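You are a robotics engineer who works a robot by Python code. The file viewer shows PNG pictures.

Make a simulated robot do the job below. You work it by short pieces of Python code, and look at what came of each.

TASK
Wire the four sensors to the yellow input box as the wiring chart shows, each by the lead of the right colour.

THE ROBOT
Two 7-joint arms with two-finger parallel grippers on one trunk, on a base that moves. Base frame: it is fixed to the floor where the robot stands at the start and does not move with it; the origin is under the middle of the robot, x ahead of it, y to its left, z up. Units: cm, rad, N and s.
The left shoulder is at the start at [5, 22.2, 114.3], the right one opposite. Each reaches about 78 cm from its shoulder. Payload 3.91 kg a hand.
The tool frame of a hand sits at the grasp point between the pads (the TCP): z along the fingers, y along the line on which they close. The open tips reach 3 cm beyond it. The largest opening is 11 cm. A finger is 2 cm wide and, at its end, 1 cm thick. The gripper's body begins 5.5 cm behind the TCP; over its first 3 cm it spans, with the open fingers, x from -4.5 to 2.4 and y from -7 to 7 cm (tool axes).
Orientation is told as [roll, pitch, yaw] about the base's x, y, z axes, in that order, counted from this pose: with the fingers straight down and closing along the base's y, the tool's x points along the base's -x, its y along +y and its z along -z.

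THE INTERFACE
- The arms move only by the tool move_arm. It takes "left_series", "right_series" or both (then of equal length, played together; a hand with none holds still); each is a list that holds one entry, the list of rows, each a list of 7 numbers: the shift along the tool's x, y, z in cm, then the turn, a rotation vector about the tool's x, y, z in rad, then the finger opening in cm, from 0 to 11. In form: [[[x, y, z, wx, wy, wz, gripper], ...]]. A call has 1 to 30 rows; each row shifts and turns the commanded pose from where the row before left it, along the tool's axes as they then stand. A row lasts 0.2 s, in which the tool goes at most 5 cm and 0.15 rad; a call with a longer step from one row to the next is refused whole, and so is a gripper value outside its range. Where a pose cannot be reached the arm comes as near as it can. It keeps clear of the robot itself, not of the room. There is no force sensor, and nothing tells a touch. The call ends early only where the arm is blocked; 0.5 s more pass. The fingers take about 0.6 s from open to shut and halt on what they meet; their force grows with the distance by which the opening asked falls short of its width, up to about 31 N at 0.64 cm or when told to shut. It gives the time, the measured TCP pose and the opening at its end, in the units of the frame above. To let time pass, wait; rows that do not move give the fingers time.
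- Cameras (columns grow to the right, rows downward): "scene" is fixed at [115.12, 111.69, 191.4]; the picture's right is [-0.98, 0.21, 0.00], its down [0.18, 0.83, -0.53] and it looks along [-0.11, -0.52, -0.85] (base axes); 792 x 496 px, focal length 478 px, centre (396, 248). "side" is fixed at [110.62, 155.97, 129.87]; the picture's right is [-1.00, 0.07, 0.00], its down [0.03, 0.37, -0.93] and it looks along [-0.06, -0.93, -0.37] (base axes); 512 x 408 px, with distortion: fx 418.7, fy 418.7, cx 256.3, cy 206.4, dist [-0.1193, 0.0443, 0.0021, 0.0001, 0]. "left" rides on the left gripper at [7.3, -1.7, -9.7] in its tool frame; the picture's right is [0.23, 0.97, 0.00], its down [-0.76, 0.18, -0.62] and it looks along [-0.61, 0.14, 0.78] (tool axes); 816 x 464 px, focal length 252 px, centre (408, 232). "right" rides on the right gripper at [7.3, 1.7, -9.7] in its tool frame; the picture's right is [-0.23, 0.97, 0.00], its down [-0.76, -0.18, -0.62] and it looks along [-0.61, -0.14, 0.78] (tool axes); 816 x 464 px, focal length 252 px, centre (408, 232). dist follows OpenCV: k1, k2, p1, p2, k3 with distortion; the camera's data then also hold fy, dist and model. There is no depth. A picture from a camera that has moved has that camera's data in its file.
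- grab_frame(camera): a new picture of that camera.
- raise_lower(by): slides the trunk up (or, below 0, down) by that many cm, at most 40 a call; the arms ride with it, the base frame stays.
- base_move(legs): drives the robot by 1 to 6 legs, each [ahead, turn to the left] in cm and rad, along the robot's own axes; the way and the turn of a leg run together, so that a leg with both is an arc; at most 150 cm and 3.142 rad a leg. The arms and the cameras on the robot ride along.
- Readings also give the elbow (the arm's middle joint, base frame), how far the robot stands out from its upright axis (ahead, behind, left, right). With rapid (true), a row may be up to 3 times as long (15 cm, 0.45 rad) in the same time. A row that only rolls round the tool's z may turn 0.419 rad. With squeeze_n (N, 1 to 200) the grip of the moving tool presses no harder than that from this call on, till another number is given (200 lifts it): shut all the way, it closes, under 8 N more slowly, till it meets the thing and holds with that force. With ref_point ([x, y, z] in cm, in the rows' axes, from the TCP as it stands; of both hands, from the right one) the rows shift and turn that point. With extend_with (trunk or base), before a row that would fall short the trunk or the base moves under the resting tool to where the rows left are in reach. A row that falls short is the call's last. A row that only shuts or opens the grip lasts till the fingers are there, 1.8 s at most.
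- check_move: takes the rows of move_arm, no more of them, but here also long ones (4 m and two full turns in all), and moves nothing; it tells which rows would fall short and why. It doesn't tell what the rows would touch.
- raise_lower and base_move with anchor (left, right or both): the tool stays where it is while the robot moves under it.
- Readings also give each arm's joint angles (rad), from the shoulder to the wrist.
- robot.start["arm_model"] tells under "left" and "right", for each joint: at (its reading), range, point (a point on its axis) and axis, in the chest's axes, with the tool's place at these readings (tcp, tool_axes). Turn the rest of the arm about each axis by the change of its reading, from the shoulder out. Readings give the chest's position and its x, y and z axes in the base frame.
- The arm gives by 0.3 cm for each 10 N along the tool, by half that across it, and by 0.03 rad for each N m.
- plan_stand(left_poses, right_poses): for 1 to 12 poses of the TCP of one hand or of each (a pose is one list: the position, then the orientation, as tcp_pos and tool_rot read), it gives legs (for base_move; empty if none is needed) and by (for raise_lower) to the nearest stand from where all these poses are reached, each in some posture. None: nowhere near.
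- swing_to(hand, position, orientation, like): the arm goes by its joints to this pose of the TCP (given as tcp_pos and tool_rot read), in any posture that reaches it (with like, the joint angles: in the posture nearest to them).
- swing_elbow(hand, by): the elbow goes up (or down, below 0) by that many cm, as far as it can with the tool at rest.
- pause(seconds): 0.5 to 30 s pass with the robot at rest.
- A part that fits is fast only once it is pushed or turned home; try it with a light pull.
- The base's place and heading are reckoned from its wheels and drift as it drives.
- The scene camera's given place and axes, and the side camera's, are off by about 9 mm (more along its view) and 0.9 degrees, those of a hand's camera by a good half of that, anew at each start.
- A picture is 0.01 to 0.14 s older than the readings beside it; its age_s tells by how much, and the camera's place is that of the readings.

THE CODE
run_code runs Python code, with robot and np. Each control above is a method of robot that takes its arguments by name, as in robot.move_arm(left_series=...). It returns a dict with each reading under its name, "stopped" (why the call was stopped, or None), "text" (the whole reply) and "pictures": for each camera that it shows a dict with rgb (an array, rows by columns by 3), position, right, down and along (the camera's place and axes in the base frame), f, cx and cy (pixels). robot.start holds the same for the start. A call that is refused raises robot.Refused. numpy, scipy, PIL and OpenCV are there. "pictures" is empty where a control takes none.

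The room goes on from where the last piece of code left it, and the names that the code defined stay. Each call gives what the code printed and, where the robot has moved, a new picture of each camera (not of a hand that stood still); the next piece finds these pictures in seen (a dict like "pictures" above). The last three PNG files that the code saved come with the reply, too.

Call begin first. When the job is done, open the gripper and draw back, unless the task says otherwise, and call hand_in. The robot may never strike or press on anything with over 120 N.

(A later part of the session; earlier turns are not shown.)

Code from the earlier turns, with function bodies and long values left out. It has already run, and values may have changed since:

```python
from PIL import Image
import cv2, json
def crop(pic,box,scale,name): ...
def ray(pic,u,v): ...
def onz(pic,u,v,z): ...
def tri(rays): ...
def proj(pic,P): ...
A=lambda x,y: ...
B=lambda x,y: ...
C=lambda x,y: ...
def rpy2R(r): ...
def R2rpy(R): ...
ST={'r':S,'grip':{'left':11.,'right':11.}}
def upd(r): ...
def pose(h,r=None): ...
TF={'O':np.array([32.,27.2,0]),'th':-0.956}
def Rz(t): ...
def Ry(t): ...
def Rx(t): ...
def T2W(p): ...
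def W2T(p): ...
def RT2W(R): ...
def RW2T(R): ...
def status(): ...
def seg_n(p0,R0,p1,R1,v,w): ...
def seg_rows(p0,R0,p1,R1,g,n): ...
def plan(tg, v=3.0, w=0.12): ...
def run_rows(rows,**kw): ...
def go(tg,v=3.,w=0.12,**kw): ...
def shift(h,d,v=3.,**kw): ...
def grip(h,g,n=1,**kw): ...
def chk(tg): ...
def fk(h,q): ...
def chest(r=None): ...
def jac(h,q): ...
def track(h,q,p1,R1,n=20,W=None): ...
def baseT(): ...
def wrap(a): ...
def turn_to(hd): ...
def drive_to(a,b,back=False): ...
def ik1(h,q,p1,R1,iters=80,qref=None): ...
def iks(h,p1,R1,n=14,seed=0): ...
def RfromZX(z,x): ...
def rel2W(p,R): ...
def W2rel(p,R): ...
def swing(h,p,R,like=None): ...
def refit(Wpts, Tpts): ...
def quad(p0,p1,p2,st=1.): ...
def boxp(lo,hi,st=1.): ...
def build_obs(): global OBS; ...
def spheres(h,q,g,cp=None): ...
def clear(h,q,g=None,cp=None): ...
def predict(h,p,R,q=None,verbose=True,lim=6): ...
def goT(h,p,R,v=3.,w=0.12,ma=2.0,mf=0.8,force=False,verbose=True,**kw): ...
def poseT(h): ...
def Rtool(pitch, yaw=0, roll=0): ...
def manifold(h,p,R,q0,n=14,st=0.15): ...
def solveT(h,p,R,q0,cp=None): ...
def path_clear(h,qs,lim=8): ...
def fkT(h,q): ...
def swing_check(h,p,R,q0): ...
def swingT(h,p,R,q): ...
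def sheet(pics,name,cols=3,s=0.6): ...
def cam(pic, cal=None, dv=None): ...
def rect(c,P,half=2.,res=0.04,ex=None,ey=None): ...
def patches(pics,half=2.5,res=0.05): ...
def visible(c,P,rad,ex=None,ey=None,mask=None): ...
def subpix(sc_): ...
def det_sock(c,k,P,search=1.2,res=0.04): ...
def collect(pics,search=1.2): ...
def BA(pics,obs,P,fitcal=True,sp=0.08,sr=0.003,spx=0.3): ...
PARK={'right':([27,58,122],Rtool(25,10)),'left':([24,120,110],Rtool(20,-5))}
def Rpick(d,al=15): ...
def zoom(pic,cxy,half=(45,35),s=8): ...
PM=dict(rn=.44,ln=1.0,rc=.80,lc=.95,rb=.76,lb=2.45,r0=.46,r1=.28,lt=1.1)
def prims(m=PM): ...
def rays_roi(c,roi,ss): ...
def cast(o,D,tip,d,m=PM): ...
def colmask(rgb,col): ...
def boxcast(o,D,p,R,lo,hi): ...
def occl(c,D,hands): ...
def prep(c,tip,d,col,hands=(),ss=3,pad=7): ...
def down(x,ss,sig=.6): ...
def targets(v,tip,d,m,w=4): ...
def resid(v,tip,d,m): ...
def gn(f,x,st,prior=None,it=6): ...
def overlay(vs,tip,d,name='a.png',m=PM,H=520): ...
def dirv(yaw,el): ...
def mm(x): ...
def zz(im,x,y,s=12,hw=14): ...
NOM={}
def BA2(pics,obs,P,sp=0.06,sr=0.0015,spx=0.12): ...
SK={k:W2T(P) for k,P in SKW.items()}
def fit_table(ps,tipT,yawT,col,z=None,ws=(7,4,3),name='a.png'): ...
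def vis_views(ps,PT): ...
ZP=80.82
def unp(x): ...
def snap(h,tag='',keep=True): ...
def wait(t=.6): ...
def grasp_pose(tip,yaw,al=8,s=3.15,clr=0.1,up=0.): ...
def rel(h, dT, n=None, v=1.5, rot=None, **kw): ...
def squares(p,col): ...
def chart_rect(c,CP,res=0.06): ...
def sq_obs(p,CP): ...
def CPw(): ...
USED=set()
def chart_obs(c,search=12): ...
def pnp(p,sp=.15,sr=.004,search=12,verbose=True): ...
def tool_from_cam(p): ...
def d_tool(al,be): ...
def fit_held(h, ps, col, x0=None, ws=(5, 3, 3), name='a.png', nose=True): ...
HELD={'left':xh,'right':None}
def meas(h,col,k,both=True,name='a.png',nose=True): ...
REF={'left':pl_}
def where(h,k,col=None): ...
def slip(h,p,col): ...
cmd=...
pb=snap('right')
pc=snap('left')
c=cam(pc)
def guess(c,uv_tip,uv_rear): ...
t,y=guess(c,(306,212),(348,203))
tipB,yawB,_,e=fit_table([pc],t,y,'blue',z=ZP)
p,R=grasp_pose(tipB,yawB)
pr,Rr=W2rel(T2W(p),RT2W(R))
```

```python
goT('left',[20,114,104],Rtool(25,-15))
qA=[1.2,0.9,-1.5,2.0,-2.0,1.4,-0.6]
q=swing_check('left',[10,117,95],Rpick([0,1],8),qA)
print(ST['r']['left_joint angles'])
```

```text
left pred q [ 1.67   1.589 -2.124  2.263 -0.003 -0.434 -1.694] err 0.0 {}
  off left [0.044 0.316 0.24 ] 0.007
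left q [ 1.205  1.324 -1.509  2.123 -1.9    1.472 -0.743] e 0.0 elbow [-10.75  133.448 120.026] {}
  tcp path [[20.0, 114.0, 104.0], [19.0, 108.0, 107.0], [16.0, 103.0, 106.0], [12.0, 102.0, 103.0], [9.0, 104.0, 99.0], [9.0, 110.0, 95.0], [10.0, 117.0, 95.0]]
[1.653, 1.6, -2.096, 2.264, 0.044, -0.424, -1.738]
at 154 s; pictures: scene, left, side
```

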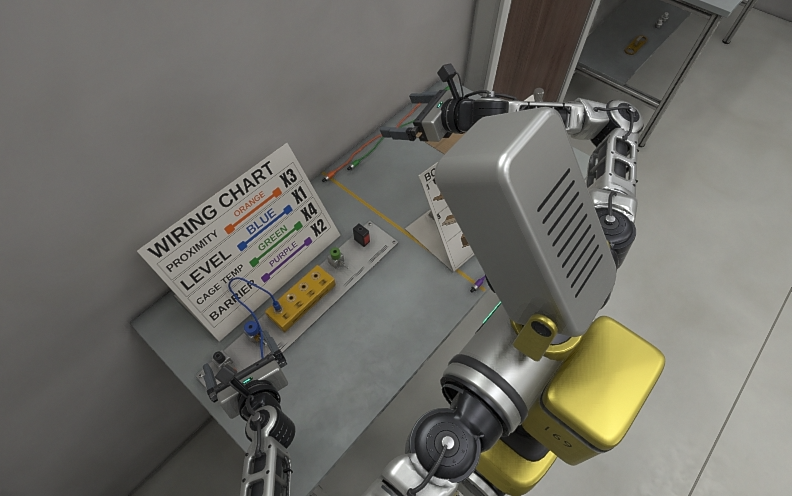

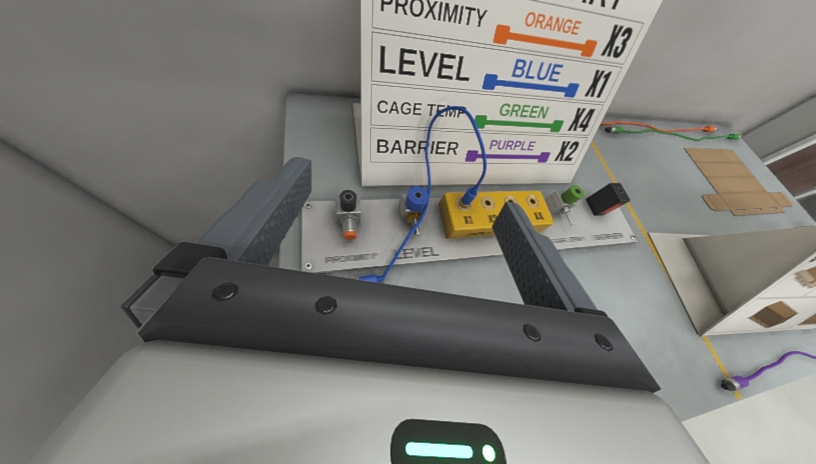

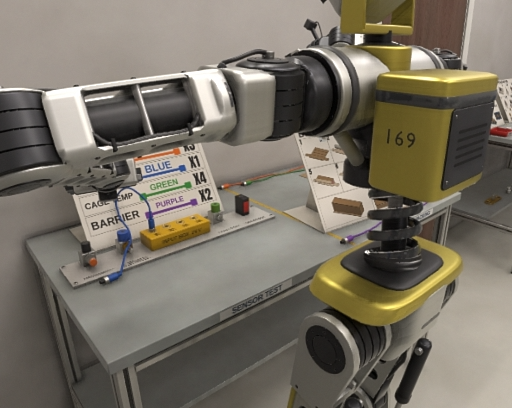

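```python
swingT('left',[10,117,95],Rpick([0,1],8),q)
ST['grip']['left']=3.0
p,R=grasp_pose(tipB,yawB,up=8);goT('left',p-[1,0,0],R)
p,R=grasp_pose(tipB,yawB,up=2.2);goT('left',p-[.5,0,0],R,v=1.5);wait(.5)
pd_=snap('left');pnp(pd_);status();print(p)
tipB2,yawB2,_,e=fit_table([pd_],tipB,yawB,'blue',z=ZP);print(tipB2,yawB2,e,W2T(tool_from_cam(pd_)[0]))
crop(pd_,(310,130,510,290),6,'b.png')
```

```text
left pred q [ 1.305  0.924 -1.604  1.594 -1.84   1.43  -0.764] err 0.0 {'sensors/fing': 5.3}
left pred q [ 1.165  0.839 -1.604  1.443 -1.915  1.305 -0.791] err 0.0 {'table/fing': 2.3, 'sensors/fing': 1.9, 'sensors/body': 4.5}
  off left [-0.366  0.187  0.046] 0.006
pnp: few points 1
left W [140.02  73.09  85.3 ] T [ 22.141 113.884  85.3  ] rpy [ 0.004 -0.137  0.747] g 3.03 elbowT [  0.382 126.112 115.01 ] q [ 1.204  0.853 -1.649  1.471 -1.888  1.295 -0.78 ]
right W [ 98.39  35.55 122.1 ] T [ 26.795  58.021 122.1  ] rpy [0.009 1.14  2.407] g 10.95 elbowT [ -7.189  32.892 122.97 ] q [ 1.506  1.241 -1.222  2.196  0.864 -1.033 -2.201]
base [86.96, 91.37, -0.907] T [-24.543  82.737] 0.013 chest z 122.77 out [55.0, 29.3, 49.7, 56.4] t 160.1
[ 22.989 114.066  85.224]
[ 22.73  117.594  80.82 ] 1.6515212260288807 0.1191275840899832 [ 22.187 113.948  85.349]
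at 160 s; pictures: scene, left, side, a.png, b.png
```

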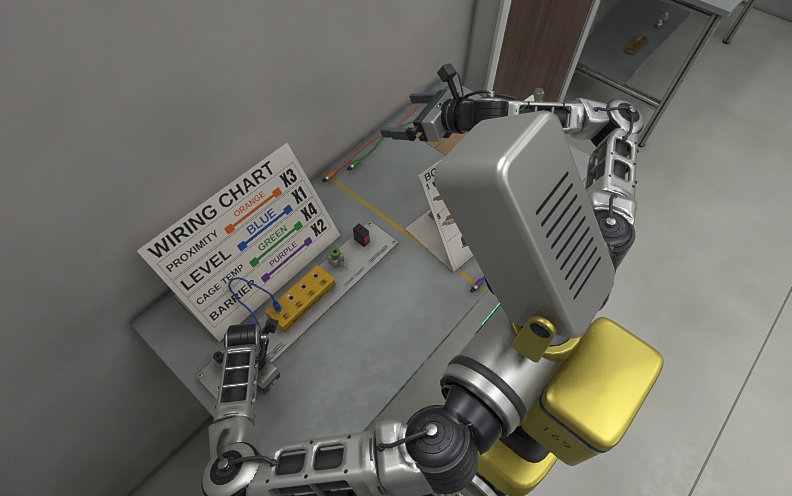

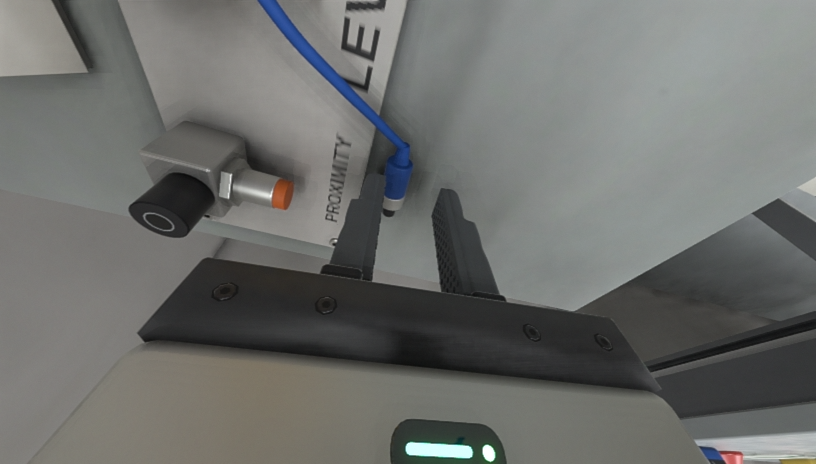

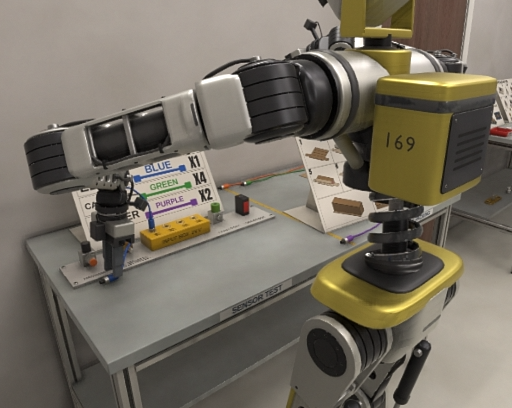

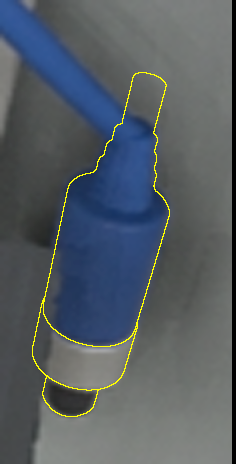

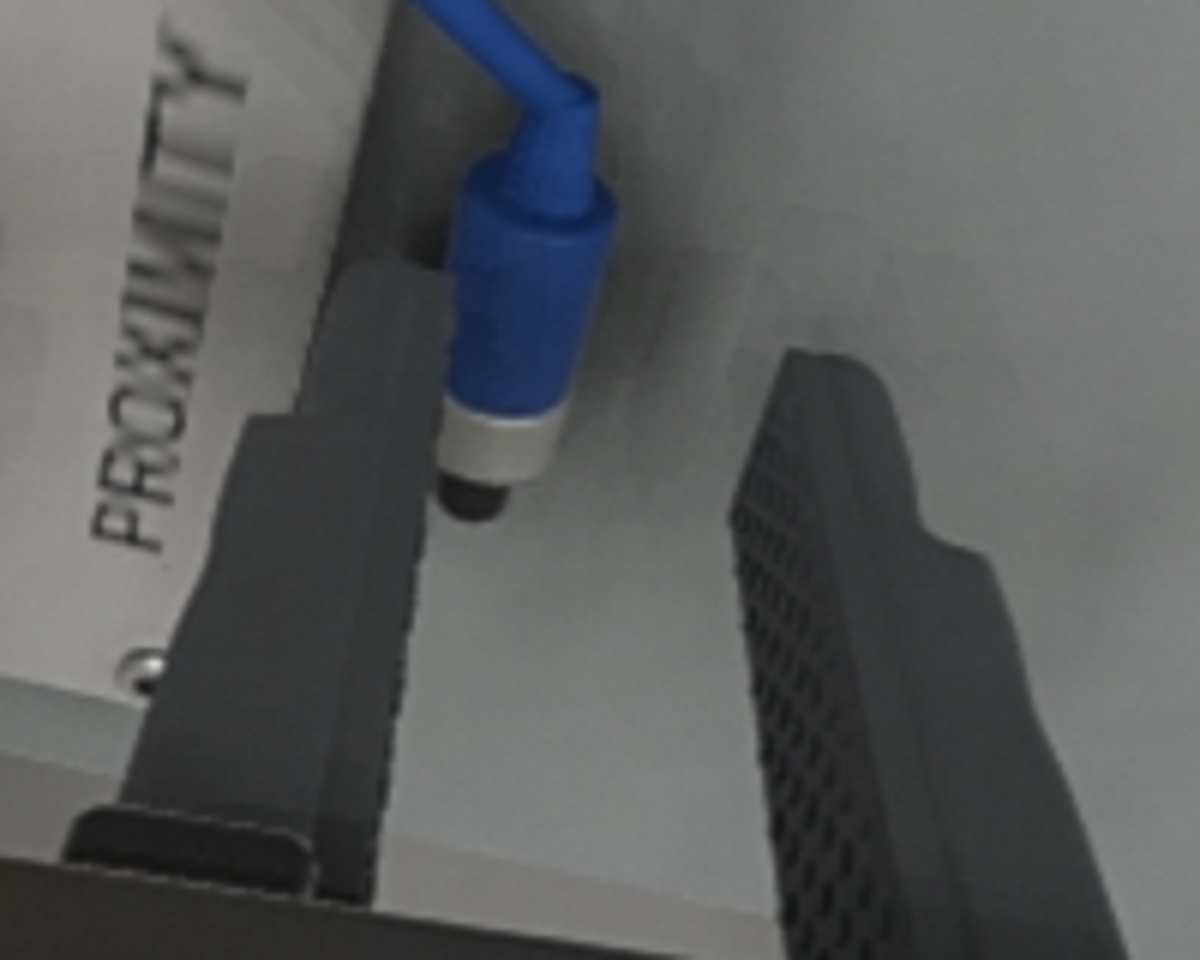

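```python
rel('left',[.33,.2,0],n=2);rel('left',[0,0,-1.45],v=.5);rel('left',[-.45,0,0],n=2);rel('left',[0,0,-.8],v=.4);print(poseT('left')[0])
p6=snap('left')
grip('left',0);print(poseT('left')[0],ST['r']['left_grip_width'])
p7=snap('left')
rel('left',[-.5,0,3],v=1);print(poseT('left')[0],ST['r']['left_grip_width'])
p8=snap('left')
sheet([p['rgb'][120:300,330:490] for p in(p6,p7,p8)],'b.png',3,3.5)
p8['dv']=np.zeros(6);fit_held('left',[p8],'blue')
```

```text
[ 22.088 114.012  83.17 ]
[ 22.069 113.938  83.12 ] 1.43
[ 21.563 114.148  86.16 ] 1.43
held [ 0.565 -0.013  2.104  0.14  -0.024] e 0.131 tipT [ 21.383 117.054  83.985] dT [-0.073  0.997 -0.004] tcpT [ 21.574 114.185  86.159]
at 165 s; pictures: scene, left, side, b.png, a.png
```

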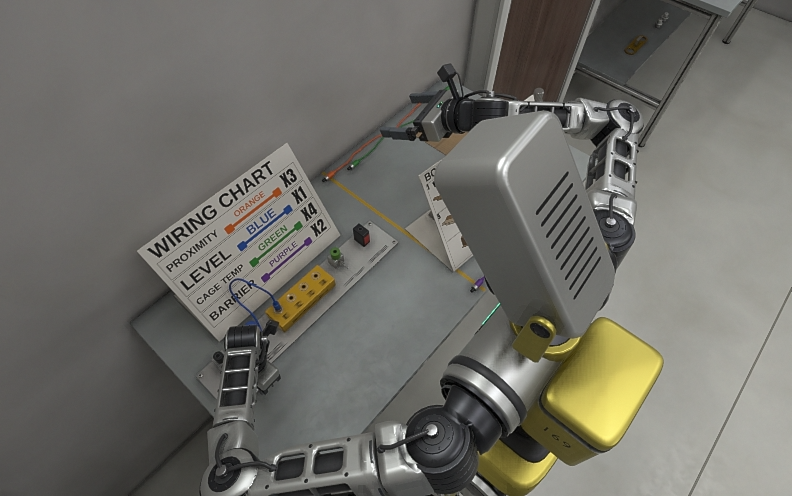

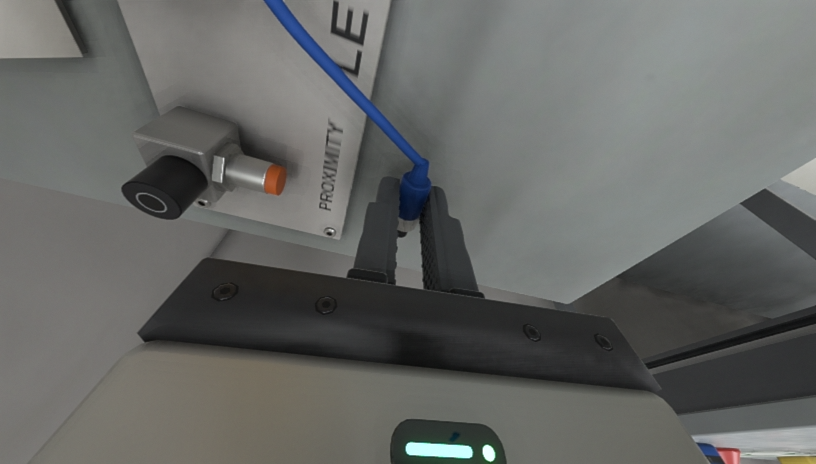

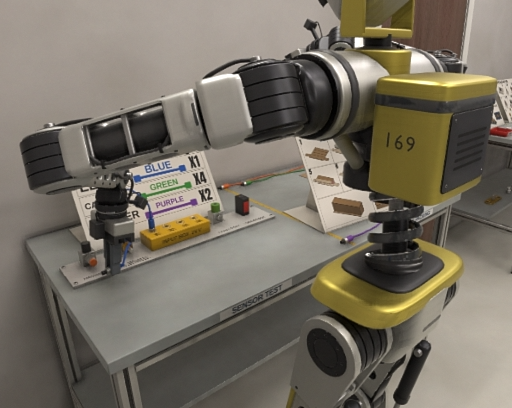

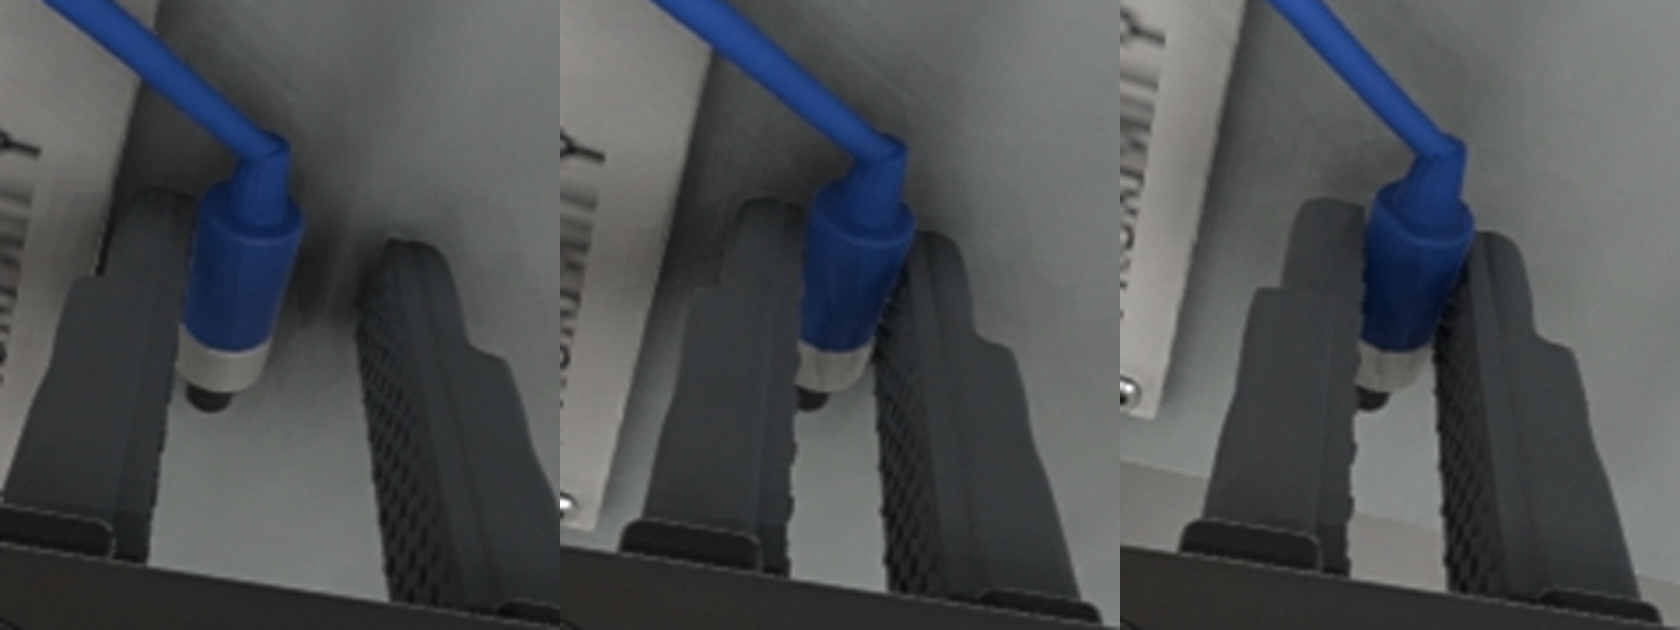

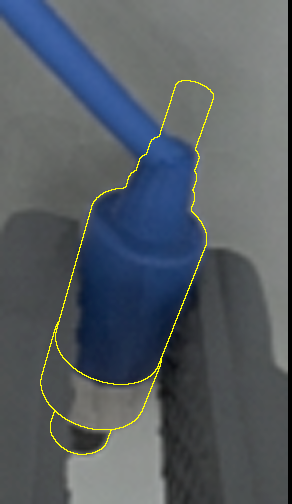

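```python
goT('left',[19,114,95],Rpick([0,1],8),v=2)
goT('left',[14,116,96],Rpick([0,1],8),v=2)
q=swing_check('left',[22,113,103],Rtool(25,-12),[1.6,1.5,-2.05,2.2,0.04,-0.5,-1.7])
swingT('left',[22,113,103],Rtool(25,-12),q);status()
```

```text
left pred q [ 1.357  1.032 -1.591  1.791 -1.825  1.494 -0.791] err 0.0 {'table/fing': 3.9, 'sensors/fing': 4.8}
  off left [-0.12 -0.23  0.24] 0.005
left pred q [ 1.344  1.209 -1.581  1.995 -1.835  1.502 -0.766] err 0.0 {}
left q [ 1.575  1.476 -2.043  2.229 -0.057 -0.549 -1.577] e 0.0 elbow [-14.766 134.442 121.88 ] {}
  tcp path [[14.0, 116.0, 96.0], [13.0, 109.0, 96.0], [13.0, 103.0, 98.0], [15.0, 100.0, 102.0], [19.0, 102.0, 105.0], [22.0, 106.0, 106.0], [22.0, 113.0, 103.0]]
Traceback (most recent call last):
  File "code51", line 5, in <module>
    swingT('left',[22,113,103],Rtool(25,-12),q);status()
    ~~~~~~^^^^^^^^^^^^^^^^^^^^^^^^^^^^^^^^^^^^^
  File "code21", line 3, in swingT
    r=swing(h,T2W(p),RT2W(R),q)
  File "code13", line 9, in swing
    return upd(robot.swing_to(hand=h,position=[float(x) for x in p],orientation=[float(x) for x in R2rpy(R)],**kw))
               ~~~~~~~~~~~~~~^^^^^^^^^^^^^^^^^^^^^^^^^^^^^^^^^^^^^^^^^^^^^^^^^^^^^^^^^^^^^^^^^^^^^^^^^^^^^^^^^^^^^
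Refused: it found no way there; nothing moved
at 167 s; pictures: scene, left, side
```

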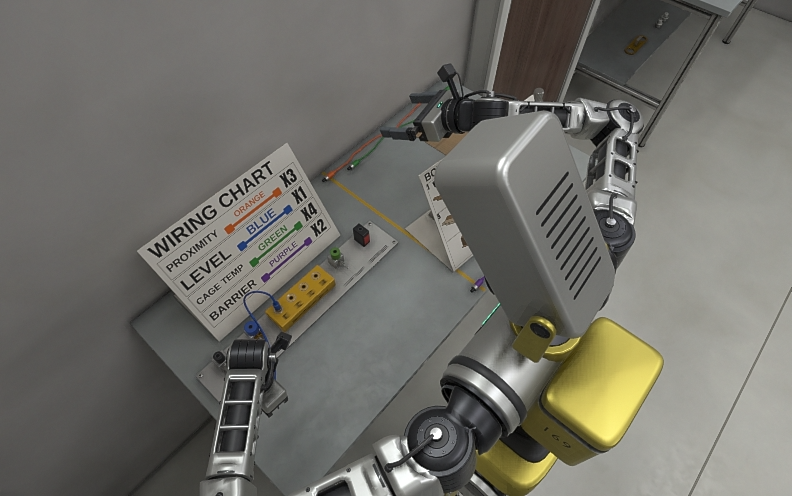

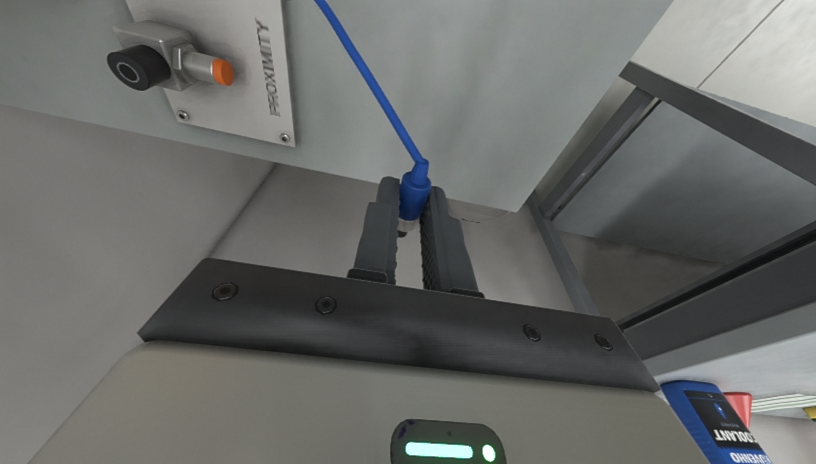

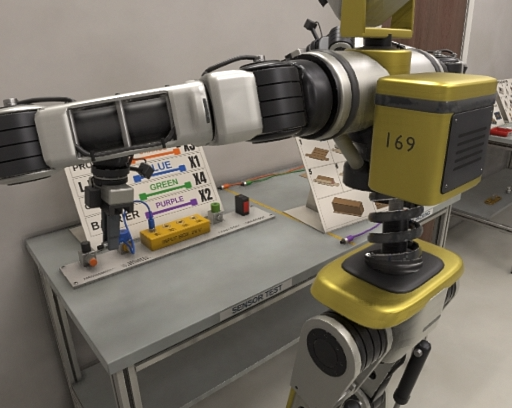

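```python
def joint_rows(h,q1,n):
    q0=np.array(ST['r'][h+'_joint angles']);c,Rc=chest();ps=[]
    for t in np.linspace(0,1,n+1):
        p,R,_,_=fk(h,q0+(np.array(q1)-q0)*t);ps.append((p,R))
    rows=[]
    for (p0,R0),(p1,R1) in zip(ps[:-1],ps[1:]): rows+=seg_rows(p0,R0,p1,R1,ST['grip'][h],1)
    return rows,ps
rows,ps=joint_rows('left',q,24)
print(np.abs(np.array(rows)).max(0))
print(robot.check_move(left_series=[rows])['text'])
qq=np.array(ST['r']['left_joint angles'])
for i,(p,R) in enumerate(ps[1:]):
    qq=track('left',qq,p,R,n=2)[-1]
    if i%3==2: print(qq)
```

```text
[1.872 1.554 0.408 0.087 0.106 0.048 0.   ]
every row is in reach
[ 1.272  1.244 -1.528  2.02  -1.634  1.273 -0.873]
[ 1.211  1.278 -1.483  2.05  -1.431  1.04  -0.962]
[ 1.147  1.312 -1.439  2.08  -1.239  0.799 -1.035]
[ 1.084  1.346 -1.398  2.11  -1.074  0.547 -1.081]
[ 1.038  1.381 -1.38   2.139 -0.992  0.285 -1.046]
[ 1.694  1.377 -2.095  2.168 -1.751 -0.184 -0.162]
[ 2.067  1.368 -2.562  2.199 -0.547 -0.34  -1.137]
[ 2.06   1.422 -2.566  2.229 -0.151 -0.558 -1.423]
at 167 s; pictures: scene, side
```

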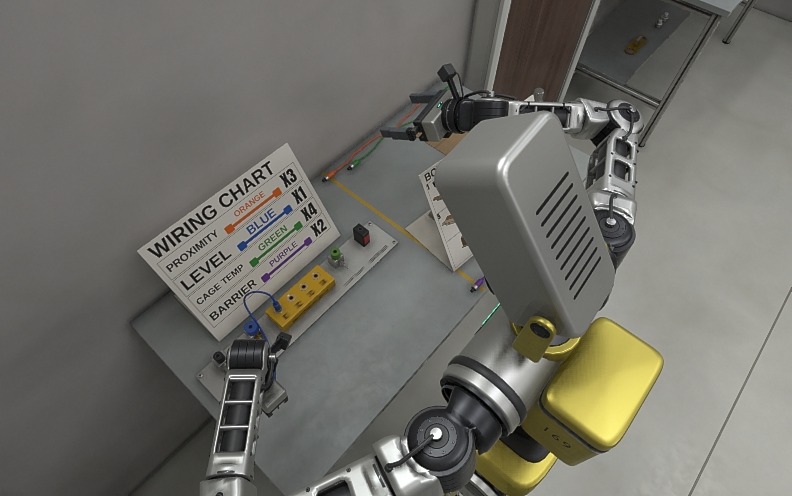

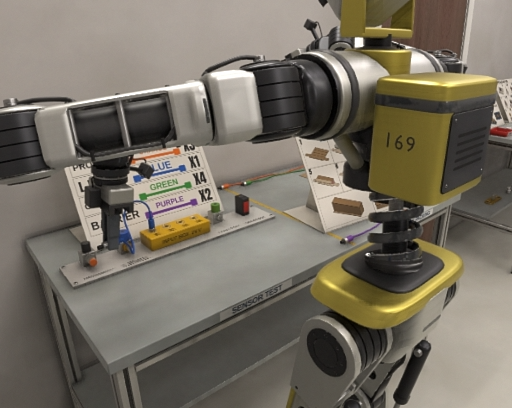

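```python
def wrist_to(h,w,maxit=20,step=.33,pos=None):
    # steer joints 5..7 toward w in short chunks, re-planned from the readings
    for it in range(maxit):
        q0=np.array(ST['r'][h+'_joint angles']);dq=np.zeros(7);dq[4:]=np.array(w)-q0[4:]
        m=np.abs(dq).max()
        if m<.12: break
        q1=q0+dq*min(1,step/m)
        if pos is not None:
            p=fkT(h,q1)[0];dp=np.array(pos)-p;dp*=min(1,2./(np.linalg.norm(dp)+1e-9))
            J=jac(h,q1)[2][:3,:4];q1[:4]+=np.linalg.pinv(J)@(chest()[1].T@Rz(TF['th'])@dp)/100
        bad={k:v for k,v in path_clear(h,[q1]).items() if v<3}
        if bad: raise RuntimeError(str(bad))
        rows,_=joint_rows(h,q1,5 if np.abs(dq[4])>.1 else 4);r=run_rows({h:rows})
        print(np.array(r[h+'_joint angles']),poseT(h)[0])
        if r['stopped']: raise RuntimeError('stopped')
wrist_to('left',[-.9,.45,-1.15],pos=[15,106,101])
wrist_to('left',[-.75,-.4,-1.15],pos=[19,106,104])
status()
```

```text
[ 1.323  1.23  -1.522  2.04  -1.56   1.171 -0.89 ] [ 14.665 107.447  98.1  ]
[ 1.229  1.283 -1.428  2.047 -1.271  0.864 -1.   ] [ 15.724 102.581 101.8  ]
[ 1.114  1.318 -1.339  2.053 -1.     0.555 -1.115] [ 18.286 100.681 105.78 ]
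[ 1.052  1.358 -1.307  2.08  -0.967  0.232 -1.075] [ 21.906 102.249 108.48 ]
[ 1.15   1.389 -1.457  2.11  -0.934 -0.119 -1.023] [ 24.574 105.408 110.95 ]
[ 1.166  1.41  -1.513  2.147 -0.745 -0.405 -1.152] [ 25.681 108.876 112.05 ]
left W [138.18  67.24 112.05] T [ 25.681 108.876 112.05 ] rpy [-1.249  1.431  0.567] g 1.42 elbowT [-13.234 133.963 120.26 ] q [ 1.166  1.41  -1.513  2.147 -0.745 -0.405 -1.152]
right W [ 98.4   35.55 122.1 ] T [ 26.801  58.029 122.1  ] rpy [0.009 1.14  2.407] g 10.95 elbowT [ -7.33   33.037 123.07 ] q [ 1.513  1.244 -1.237  2.197  0.855 -1.026 -2.192]
base [86.96, 91.37, -0.907] T [-24.543  82.737] 0.013 chest z 123.0 out [55.0, 29.3, 57.6, 56.4] t 176.6
at 177 s; pictures: scene, left, side
```

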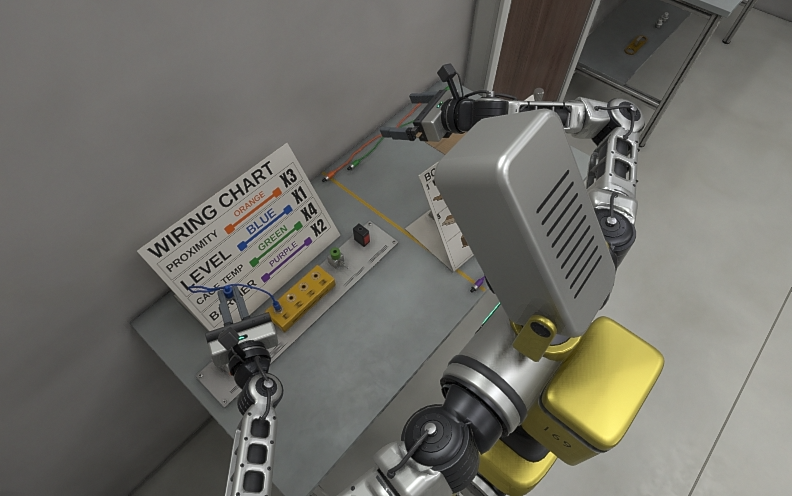

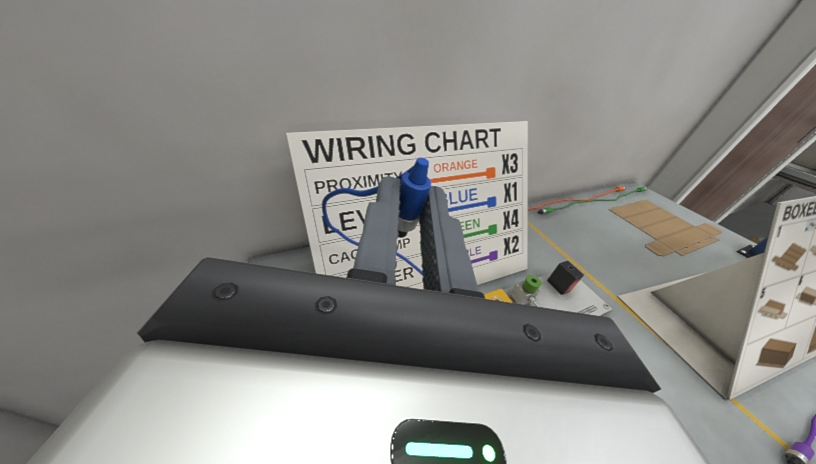

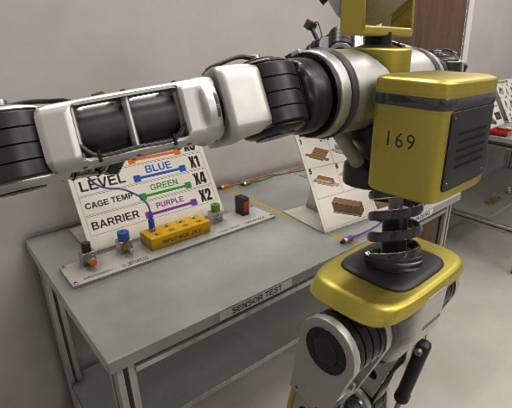

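```python
goT('left',[28,107,101],Rtool(8,-5),v=2)
goT('left',[30.7,106.9,92.0],Rtool(8,0),v=1.5)
goT('right',[25,78,118],Rtool(20,20),verbose=False)
goT('right',[25,84,104],Rtool(20,30))
goT('right',[24,88,93],Rtool(12,35));wait(.5)
status();pl_=snap('left');pr_=snap('right');pnp(pl_);pnp(pr_)
HELD['left'],tipT,dT=fit_held('left',[pl_,pr_],'blue',[.5,0,2.2,.14,0]);print(tipT-SK['level']);REF['left']=pl_
```

```text
left pred q [ 1.008  1.086 -1.613  2.019 -0.587 -0.929 -1.229] err 0.0 {}
left pred q [ 0.922  0.861 -1.689  1.686 -0.729 -1.006 -1.038] err 0.0 {'box/body': 5.8, 'sensors/fing': 3.9, 'sensors/body': 5.4}
  off left [ 0.283 -0.119  0.17 ] 0.006
  off right [ 0.26 -0.26 -0.12] 0.01
right pred q [ 1.127  0.556 -1.534  2.028 -0.012 -0.988 -1.797] err 0.0 {}
  off right [-0.264  0.096 -0.2  ] 0.003
right pred q [ 0.804  0.421 -1.551  1.704 -0.631 -0.728 -1.528] err 0.0 {'other/': 5.1}
left W [139.93  61.94  92.16] T [ 30.958 107.058  92.16 ] rpy [0.029 1.43  2.24 ] g 1.42 elbowT [ -2.631 126.281 110.34 ] q [ 0.922  0.864 -1.686  1.672 -0.737 -0.984 -1.023]
right W [120.52  56.08  93.1 ] T [23.864 88.065 93.1  ] rpy [0.013 1.357 2.844] g 10.95 elbowT [  1.812  50.446 103.6  ] q [ 0.815  0.421 -1.564  1.714 -0.618 -0.744 -1.532]
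base [86.96, 91.37, -0.907] T [-24.543  82.737] 0.013 chest z 122.92 out [58.3, 29.3, 50.1, 38.0] t 185.7
left pnp 31 3 med px 0.05 sock px [0.03  0.018 0.015] dvT [-0.099 -0.061  0.007] [-0.001 -0.     0.   ]
right pnp 33 3 med px 0.04 sock px [0.218 0.032 0.029] dvT [0.042 0.136 0.018] [-0.002 -0.002 -0.001]
held [ 0.543 -0.014  2.205  0.126 -0.009] e 0.129 tipT [ 33.134 106.997  89.194] dT [-0.015  0.005 -1.   ] tcpT [ 30.921 106.984  92.116]
[0.235 0.137 2.743]
at 186 s; pictures: scene, right, left, side, a.png
```

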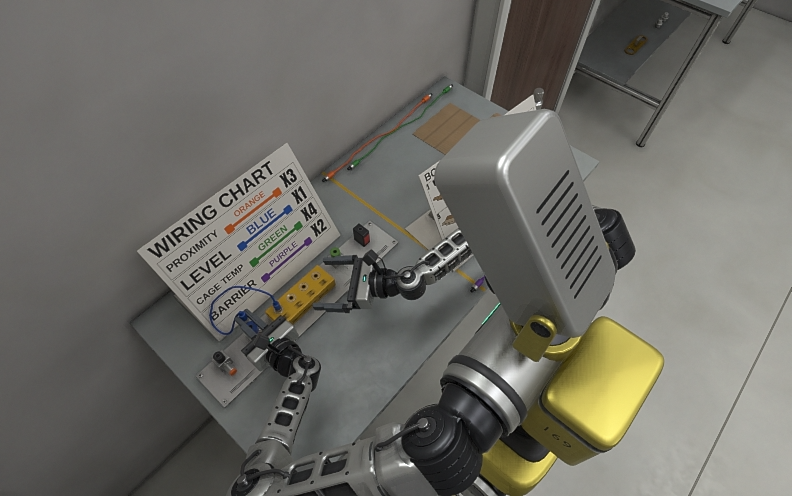

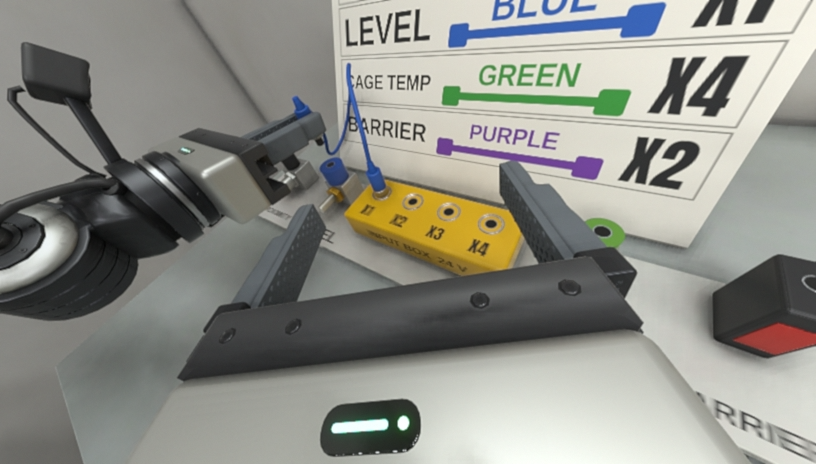

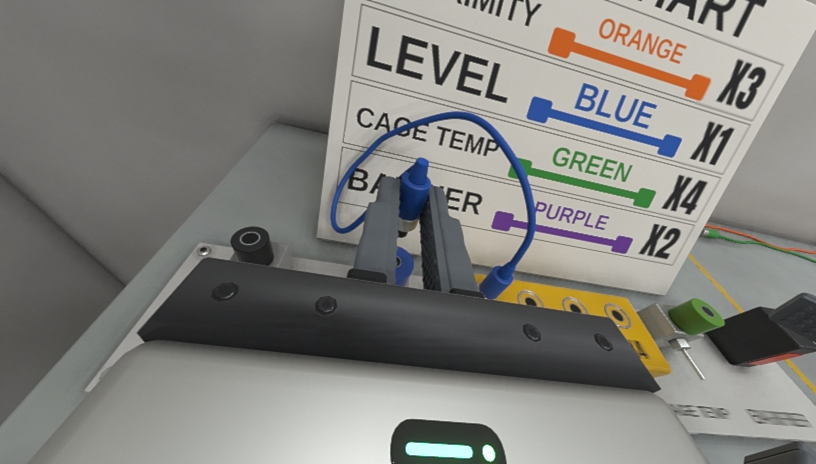

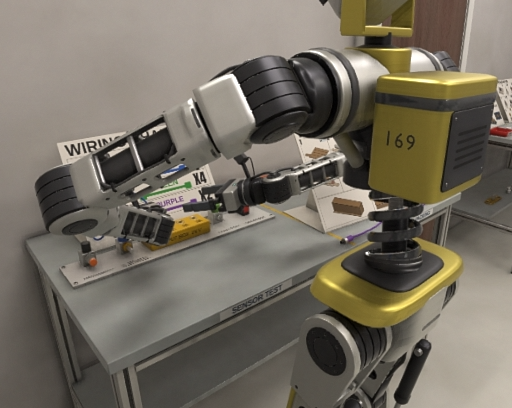

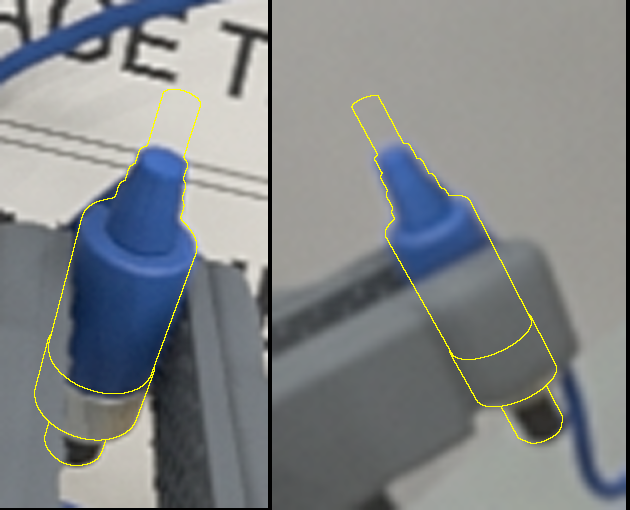

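```python
def slip(h,p,col):
    a=colmask(REF[h]['rgb'],col);b=colmask(p['rgb'],col);x=HELD[h];u,v=proj(cam(NOM[h]),x[:3]-.6*d_tool(x[3],x[4])).astype(int)
    T=a[v-18:v+12,u-14:u+15];I=b[v-28:v+22,u-24:u+25]
    i,j,s=subpix(cv2.matchTemplate(I,T,cv2.TM_CCOEFF_NORMED));return np.array([i-10,j-10])
def align(h,k,col,z=.35):
    for it in range(5):
        off,d=where(h,k,col)
        if np.hypot(*off[:2])<.045 and abs(off[2]-z)<.2 and np.hypot(*d[:2])<.035: break
        rot=np.cross(d,[0,0,-1]) if np.hypot(*d[:2])>.02 else np.zeros(3)
        lever=off+SK[k]-W2T(tool_from_cam(ST['own'])[0]);zz_=z if (np.hypot(*off[:2])<.3 or off[2]<1.) else max(z,.9)
        r=rel(h,np.array([0,0,zz_])-off-np.cross(rot,lever),v=.7,rot=rot)
        if r['stopped']: raise RuntimeError('stopped')
    return off
def push(h,k,col,off):
    cmd=off[2];last=9
    for i in range(12):
        dz=-.35 if i<3 else -.25
        r=rel(h,[0,0,dz],n=2);cmd+=dz;print('cmd',round(cmd,2),end='');off,d=where(h,k,col);lag=off[2]-cmd
        if r['stopped']: print('blocked');return False
        if off[2]>-.3 and lag>.45: print('NOT ENTERING');rel(h,[0,0,lag+.5],n=3);return False
        if lag>.8 and last-off[2]<.03: break
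        if lag>1.05: break
        last=off[2]
    depth=off[2]
    for dz in(lag+.25,-.3):
        rel(h,[0,0,dz],n=3);cmd+=dz;print('cmd',round(cmd,2),end='');off,d=where(h,k,col)
    print('depth',depth,'after pull',off[2]);return depth<-.93 and off[2]<-.93
off=align('left','level','blue');ok=push('left','level','blue',off);print(ok)
pr_=snap('right');crop(pr_,(270,90,390,210),8,'a.png')
```

```text
off [0.236 0.138 2.743] tilt [-0.015  0.005] readz 92.16 g 1.42 slip px [-0.058 -0.026]
  off [-0.14  -0.002  0.264] tilt [-0.015  0.004] readz 89.58 g 1.42 slip px [0.106 0.296]
  off [0.047 0.056 0.471] tilt [-0.015  0.005] readz 89.77 g 1.42 slip px [0.084 0.168]
  off [-0.063 -0.062  0.314] tilt [-0.015  0.005] readz 89.63 g 1.42 slip px [0.083 0.264]
  off [-0.018 -0.004  0.277] tilt [-0.015  0.005] readz 89.63 g 1.42 slip px [0.066 0.217]
cmd -0.07  off [-0.034  0.039  0.015] tilt [-0.014  0.006] readz 89.29 g 1.42 slip px [0.087 0.331]
cmd -0.42  off [-0.044  0.037 -0.157] tilt [-0.012  0.007] readz 89.19 g 1.42 slip px [0.019 0.261]
cmd -0.77  off [-0.046  0.039 -0.378] tilt [-0.009  0.008] readz 89.02 g 1.42 slip px [-0.01   0.193]
cmd -1.02  off [-0.044  0.041 -0.441] tilt [-0.007  0.007] readz 88.93 g 1.42 slip px [-0.016  0.225]
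cmd -1.27  off [-0.043  0.039 -0.556] tilt [-0.001  0.007] readz 88.73 g 1.42 slip px [-0.009  0.208]
cmd -1.52  off [-0.041  0.041 -0.833] tilt [-0.002  0.007] readz 88.48 g 1.42 slip px [-0.027  0.202]
cmd -1.77  off [-0.037  0.041 -0.994] tilt [-0.002  0.007] readz 88.38 g 1.42 slip px [-0.036  0.156]
cmd -2.02  off [-0.033  0.041 -0.997] tilt [0.003 0.007] readz 88.37 g 1.42 slip px [-0.028  0.179]
cmd -0.75  off [-0.048  0.041 -0.994] tilt [-0.021  0.007] readz 88.42 g 1.42 slip px [-0.015  0.18 ]
cmd -1.05  off [-0.048  0.04  -0.993] tilt [-0.021  0.007] readz 88.42 g 1.42 slip px [0.003 0.243]
depth -0.9967265549744297 after pull -0.9925249031706329
True
at 195 s; pictures: scene, left, side, a.png
```

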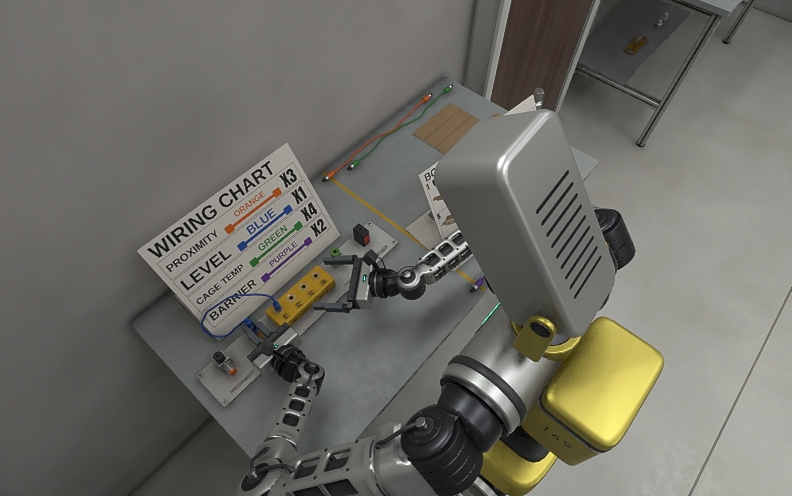

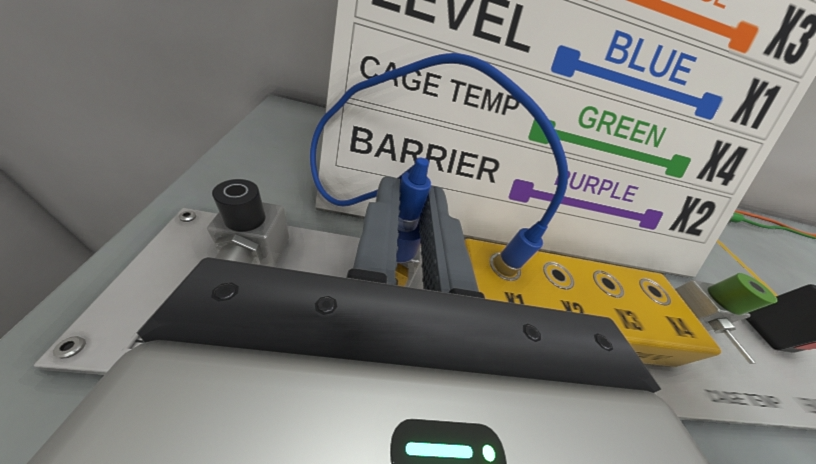

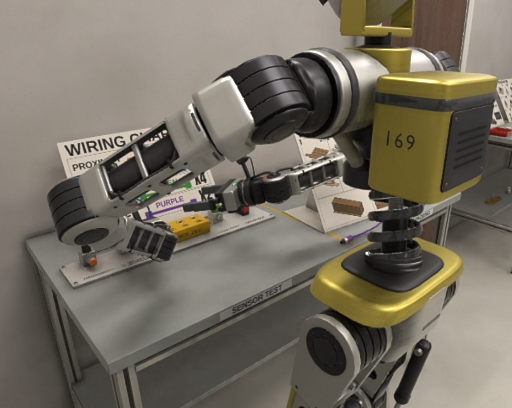

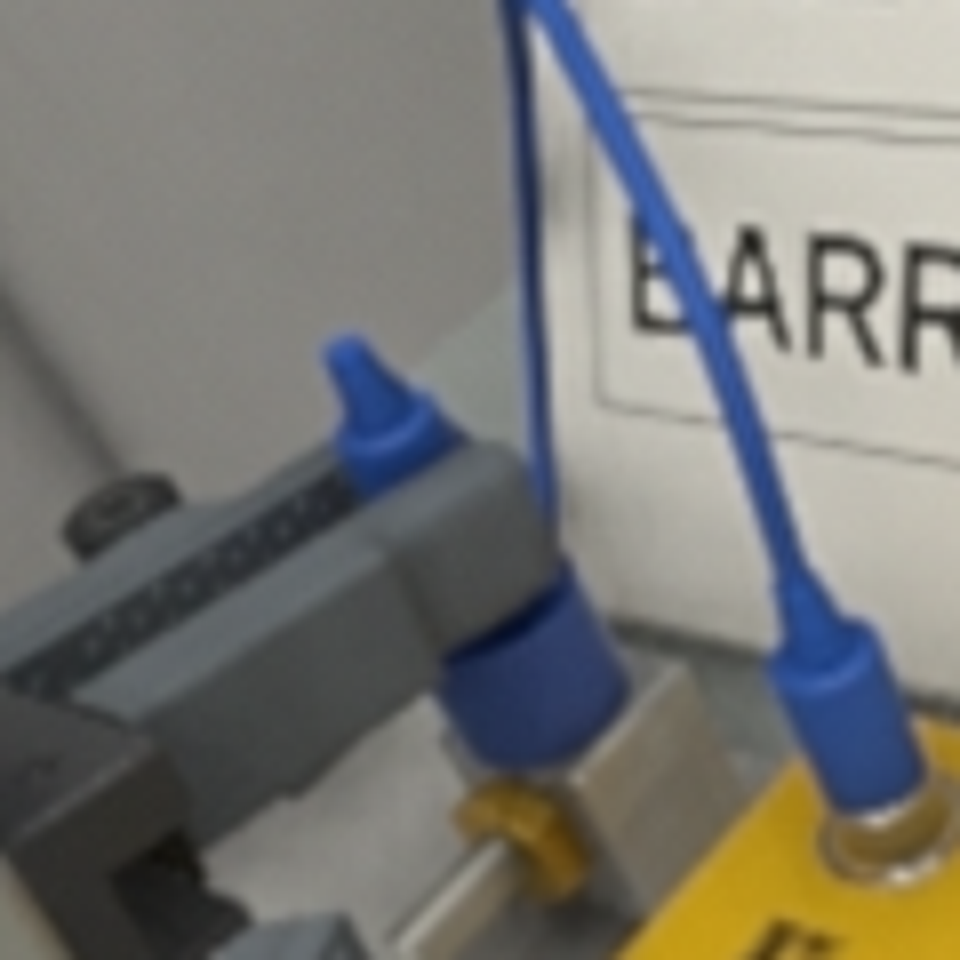

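```python
USED.add('level')
grip('left',3.2);rel('left',[-4.5,0,.7],v=1);rel('left',[-2,0,3],v=2)
ST['grip']['left']=11;goT('left',[26,103,92],Rtool(10,0));wait(.5)
COL={'X1':'blue','level':'blue','X2':'purple','barrier':'purple','X3':'orange','prox':'orange','X4':'green','temp':'green'}
def seated(ps,ks,name='a.png'):
    outs=[]
    for k in ks:
        x=np.r_[T2W(SK[k]-[0,0,1.]),0,0];un=lambda x:(x[:3],np.array([x[3],x[4],-1.])/np.sqrt(1+x[3]**2+x[4]**2))
        x0=x.copy();use=[p for p in ps if visible(cam(p),x[:3]+[0,0,3.5],1.0)]
        if not use: print(k,'not visible');continue
        for w in(3,3):
            vs=[prep(cam(p),*un(x),COL[k],hands=('left','right')) for p in use]
            for v in vs:
                v['nose']=False;targets(v,*un(x),PM,w)
                Lb,T=cast(v['c']['position'],v['D'],*un(x));Pz=v['c']['position'][2]+v['D'][...,2]*((un(x)[0]-v['c']['position'])[:2]@(v['D'][...,:2].reshape(-1,2).T)/(v['D'][...,:2]**2).sum(-1).ravel()).reshape(T.shape)
                v['wc']&=down(Pz,v['ss'])>SK[k][2]+.6
            x,e=gn(lambda x:np.concatenate([resid(v,*un(x),PM) for v in vs]),x,[.04]*3+[.012]*2,(x0,np.array([.01,.01,1,.004,.004])))
        print(k,len(use),'views: tip offset',W2T(x[:3])-SK[k],'tilt',x[3:],'e',round(e,2));outs.append(overlay(vs,*un(x),name=None,H=380))
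    W=max(o.shape[1] for o in outs);Image.fromarray(np.vstack([np.pad(o,((0,4),(0,W-o.shape[1]),(0,0))) for o in outs])).save(name)
pl_=snap('left');pr_=snap('right');pnp(pl_);pnp(pr_)
seated([pl_,pr_],['X1','level'])
crop(pl_,(280,90,560,270),5,'b.png')
```

```text
left pred q [ 0.854  0.847 -1.691  1.851 -0.7   -1.158 -1.153] err 0.0 {'sensors/fing': 5.0, 'other/': 1.0}
Traceback (most recent call last):
  File "code56", line 4, in <module>
    ST['grip']['left']=11;goT('left',[26,103,92],Rtool(10,0));wait(.5)
                          ~~~^^^^^^^^^^^^^^^^^^^^^^^^^^^^^^^^
  File "code18", line 63, in goT
    if (bad or e>0.5) and not force: raise RuntimeError(f'unsafe {bad} {e}')
                                     ^^^^^^^^^^^^^^^^^^^^^^^^^^^^^^^^^^^^^^^
RuntimeError: unsafe [(('other', 'arm'), (1.0, ''))] 2.6822400070865448e-14
at 199 s; pictures: scene, left, side
```

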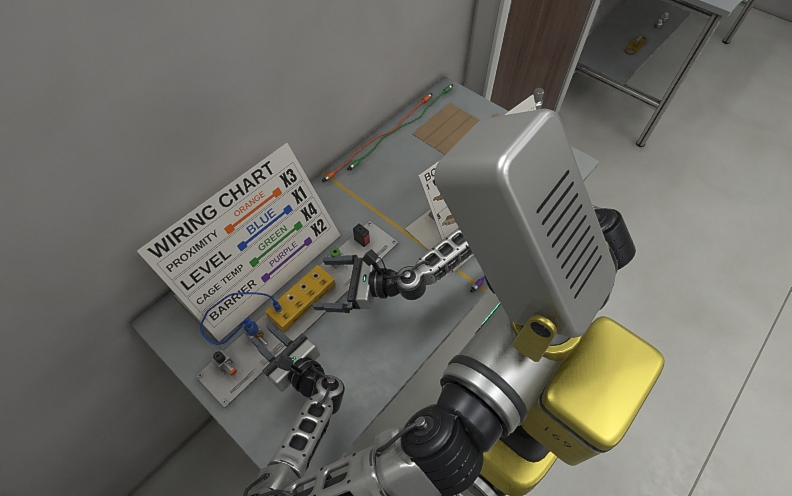

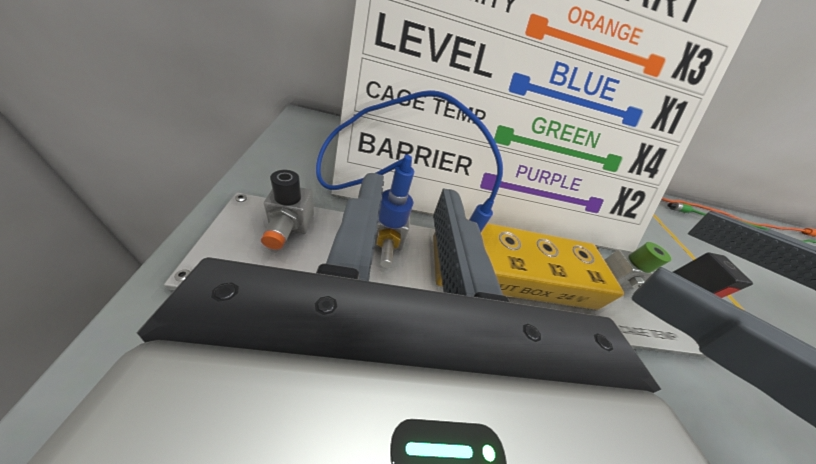

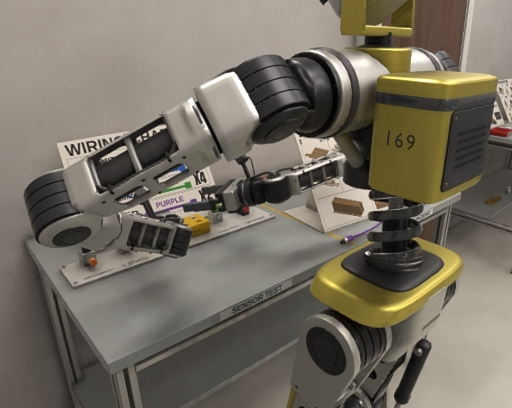

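```python
grip('left',9)
COL={'X1':'blue','level':'blue','X2':'purple','barrier':'purple','X3':'orange','prox':'orange','X4':'green','temp':'green'}
def seated(ps,ks,name='a.png'):
    outs=[]
    for k in ks:
        x=np.r_[T2W(SK[k]-[0,0,1.]),0,0];un=lambda x:(x[:3],np.array([x[3],x[4],-1.])/np.sqrt(1+x[3]**2+x[4]**2))
        x0=x.copy();use=[p for p in ps if visible(cam(p),x[:3]+[0,0,3.5],1.0)]
        if not use: print(k,'not visible');continue
        for w in(3,3):
            vs=[prep(cam(p),*un(x),COL[k],hands=('left','right')) for p in use]
            for v in vs:
                v['nose']=False;targets(v,*un(x),PM,w)
                if k in('level','temp'):
                    D=v['D'];Pz=v['c']['position'][2]+D[...,2]*(D[...,:2]@(x[:2]-v['c']['position'][:2]))/(D[...,:2]**2).sum(-1)
                    v['wc']&=down(Pz,v['ss'])>SK[k][2]+1.9
            x,e=gn(lambda x:np.concatenate([resid(v,*un(x),PM) for v in vs]),x,[.04]*3+[.012]*2,(x0,np.array([.005,.005,1,.002,.002])))
        print(k,len(use),'views: tip offset',W2T(x[:3])-SK[k],'tilt',x[3:],'e',round(e,2));outs.append(overlay(vs,*un(x),name=None,H=380))
    W=max(o.shape[1] for o in outs);Image.fromarray(np.vstack([np.pad(o,((0,4),(0,W-o.shape[1]),(0,0))) for o in outs])).save(name)
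pl_=snap('left');pr_=snap('right');pnp(pl_);pnp(pr_)
seated([pl_,pr_],['X1','level'])
crop(pl_,(280,90,560,270),5,'b.png')
```

```text
left pnp 34 2 med px 0.04 sock px [0.014 0.017] dvT [-0.086  0.02   0.024] [-0.001 -0.     0.   ]
right pnp 33 2 med px 0.04 sock px [0.013 0.011] dvT [ 0.064  0.026 -0.016] [-0.001 -0.001  0.002]
X1 1 views: tip offset [-0.    0.   -0.95] tilt [ 0. -0.] e 0.13
level 2 views: tip offset [ 0.001  0.001 -0.936] tilt [-0.001 -0.   ] e 0.22
at 200 s; pictures: scene, left, side, a.png, b.png
```

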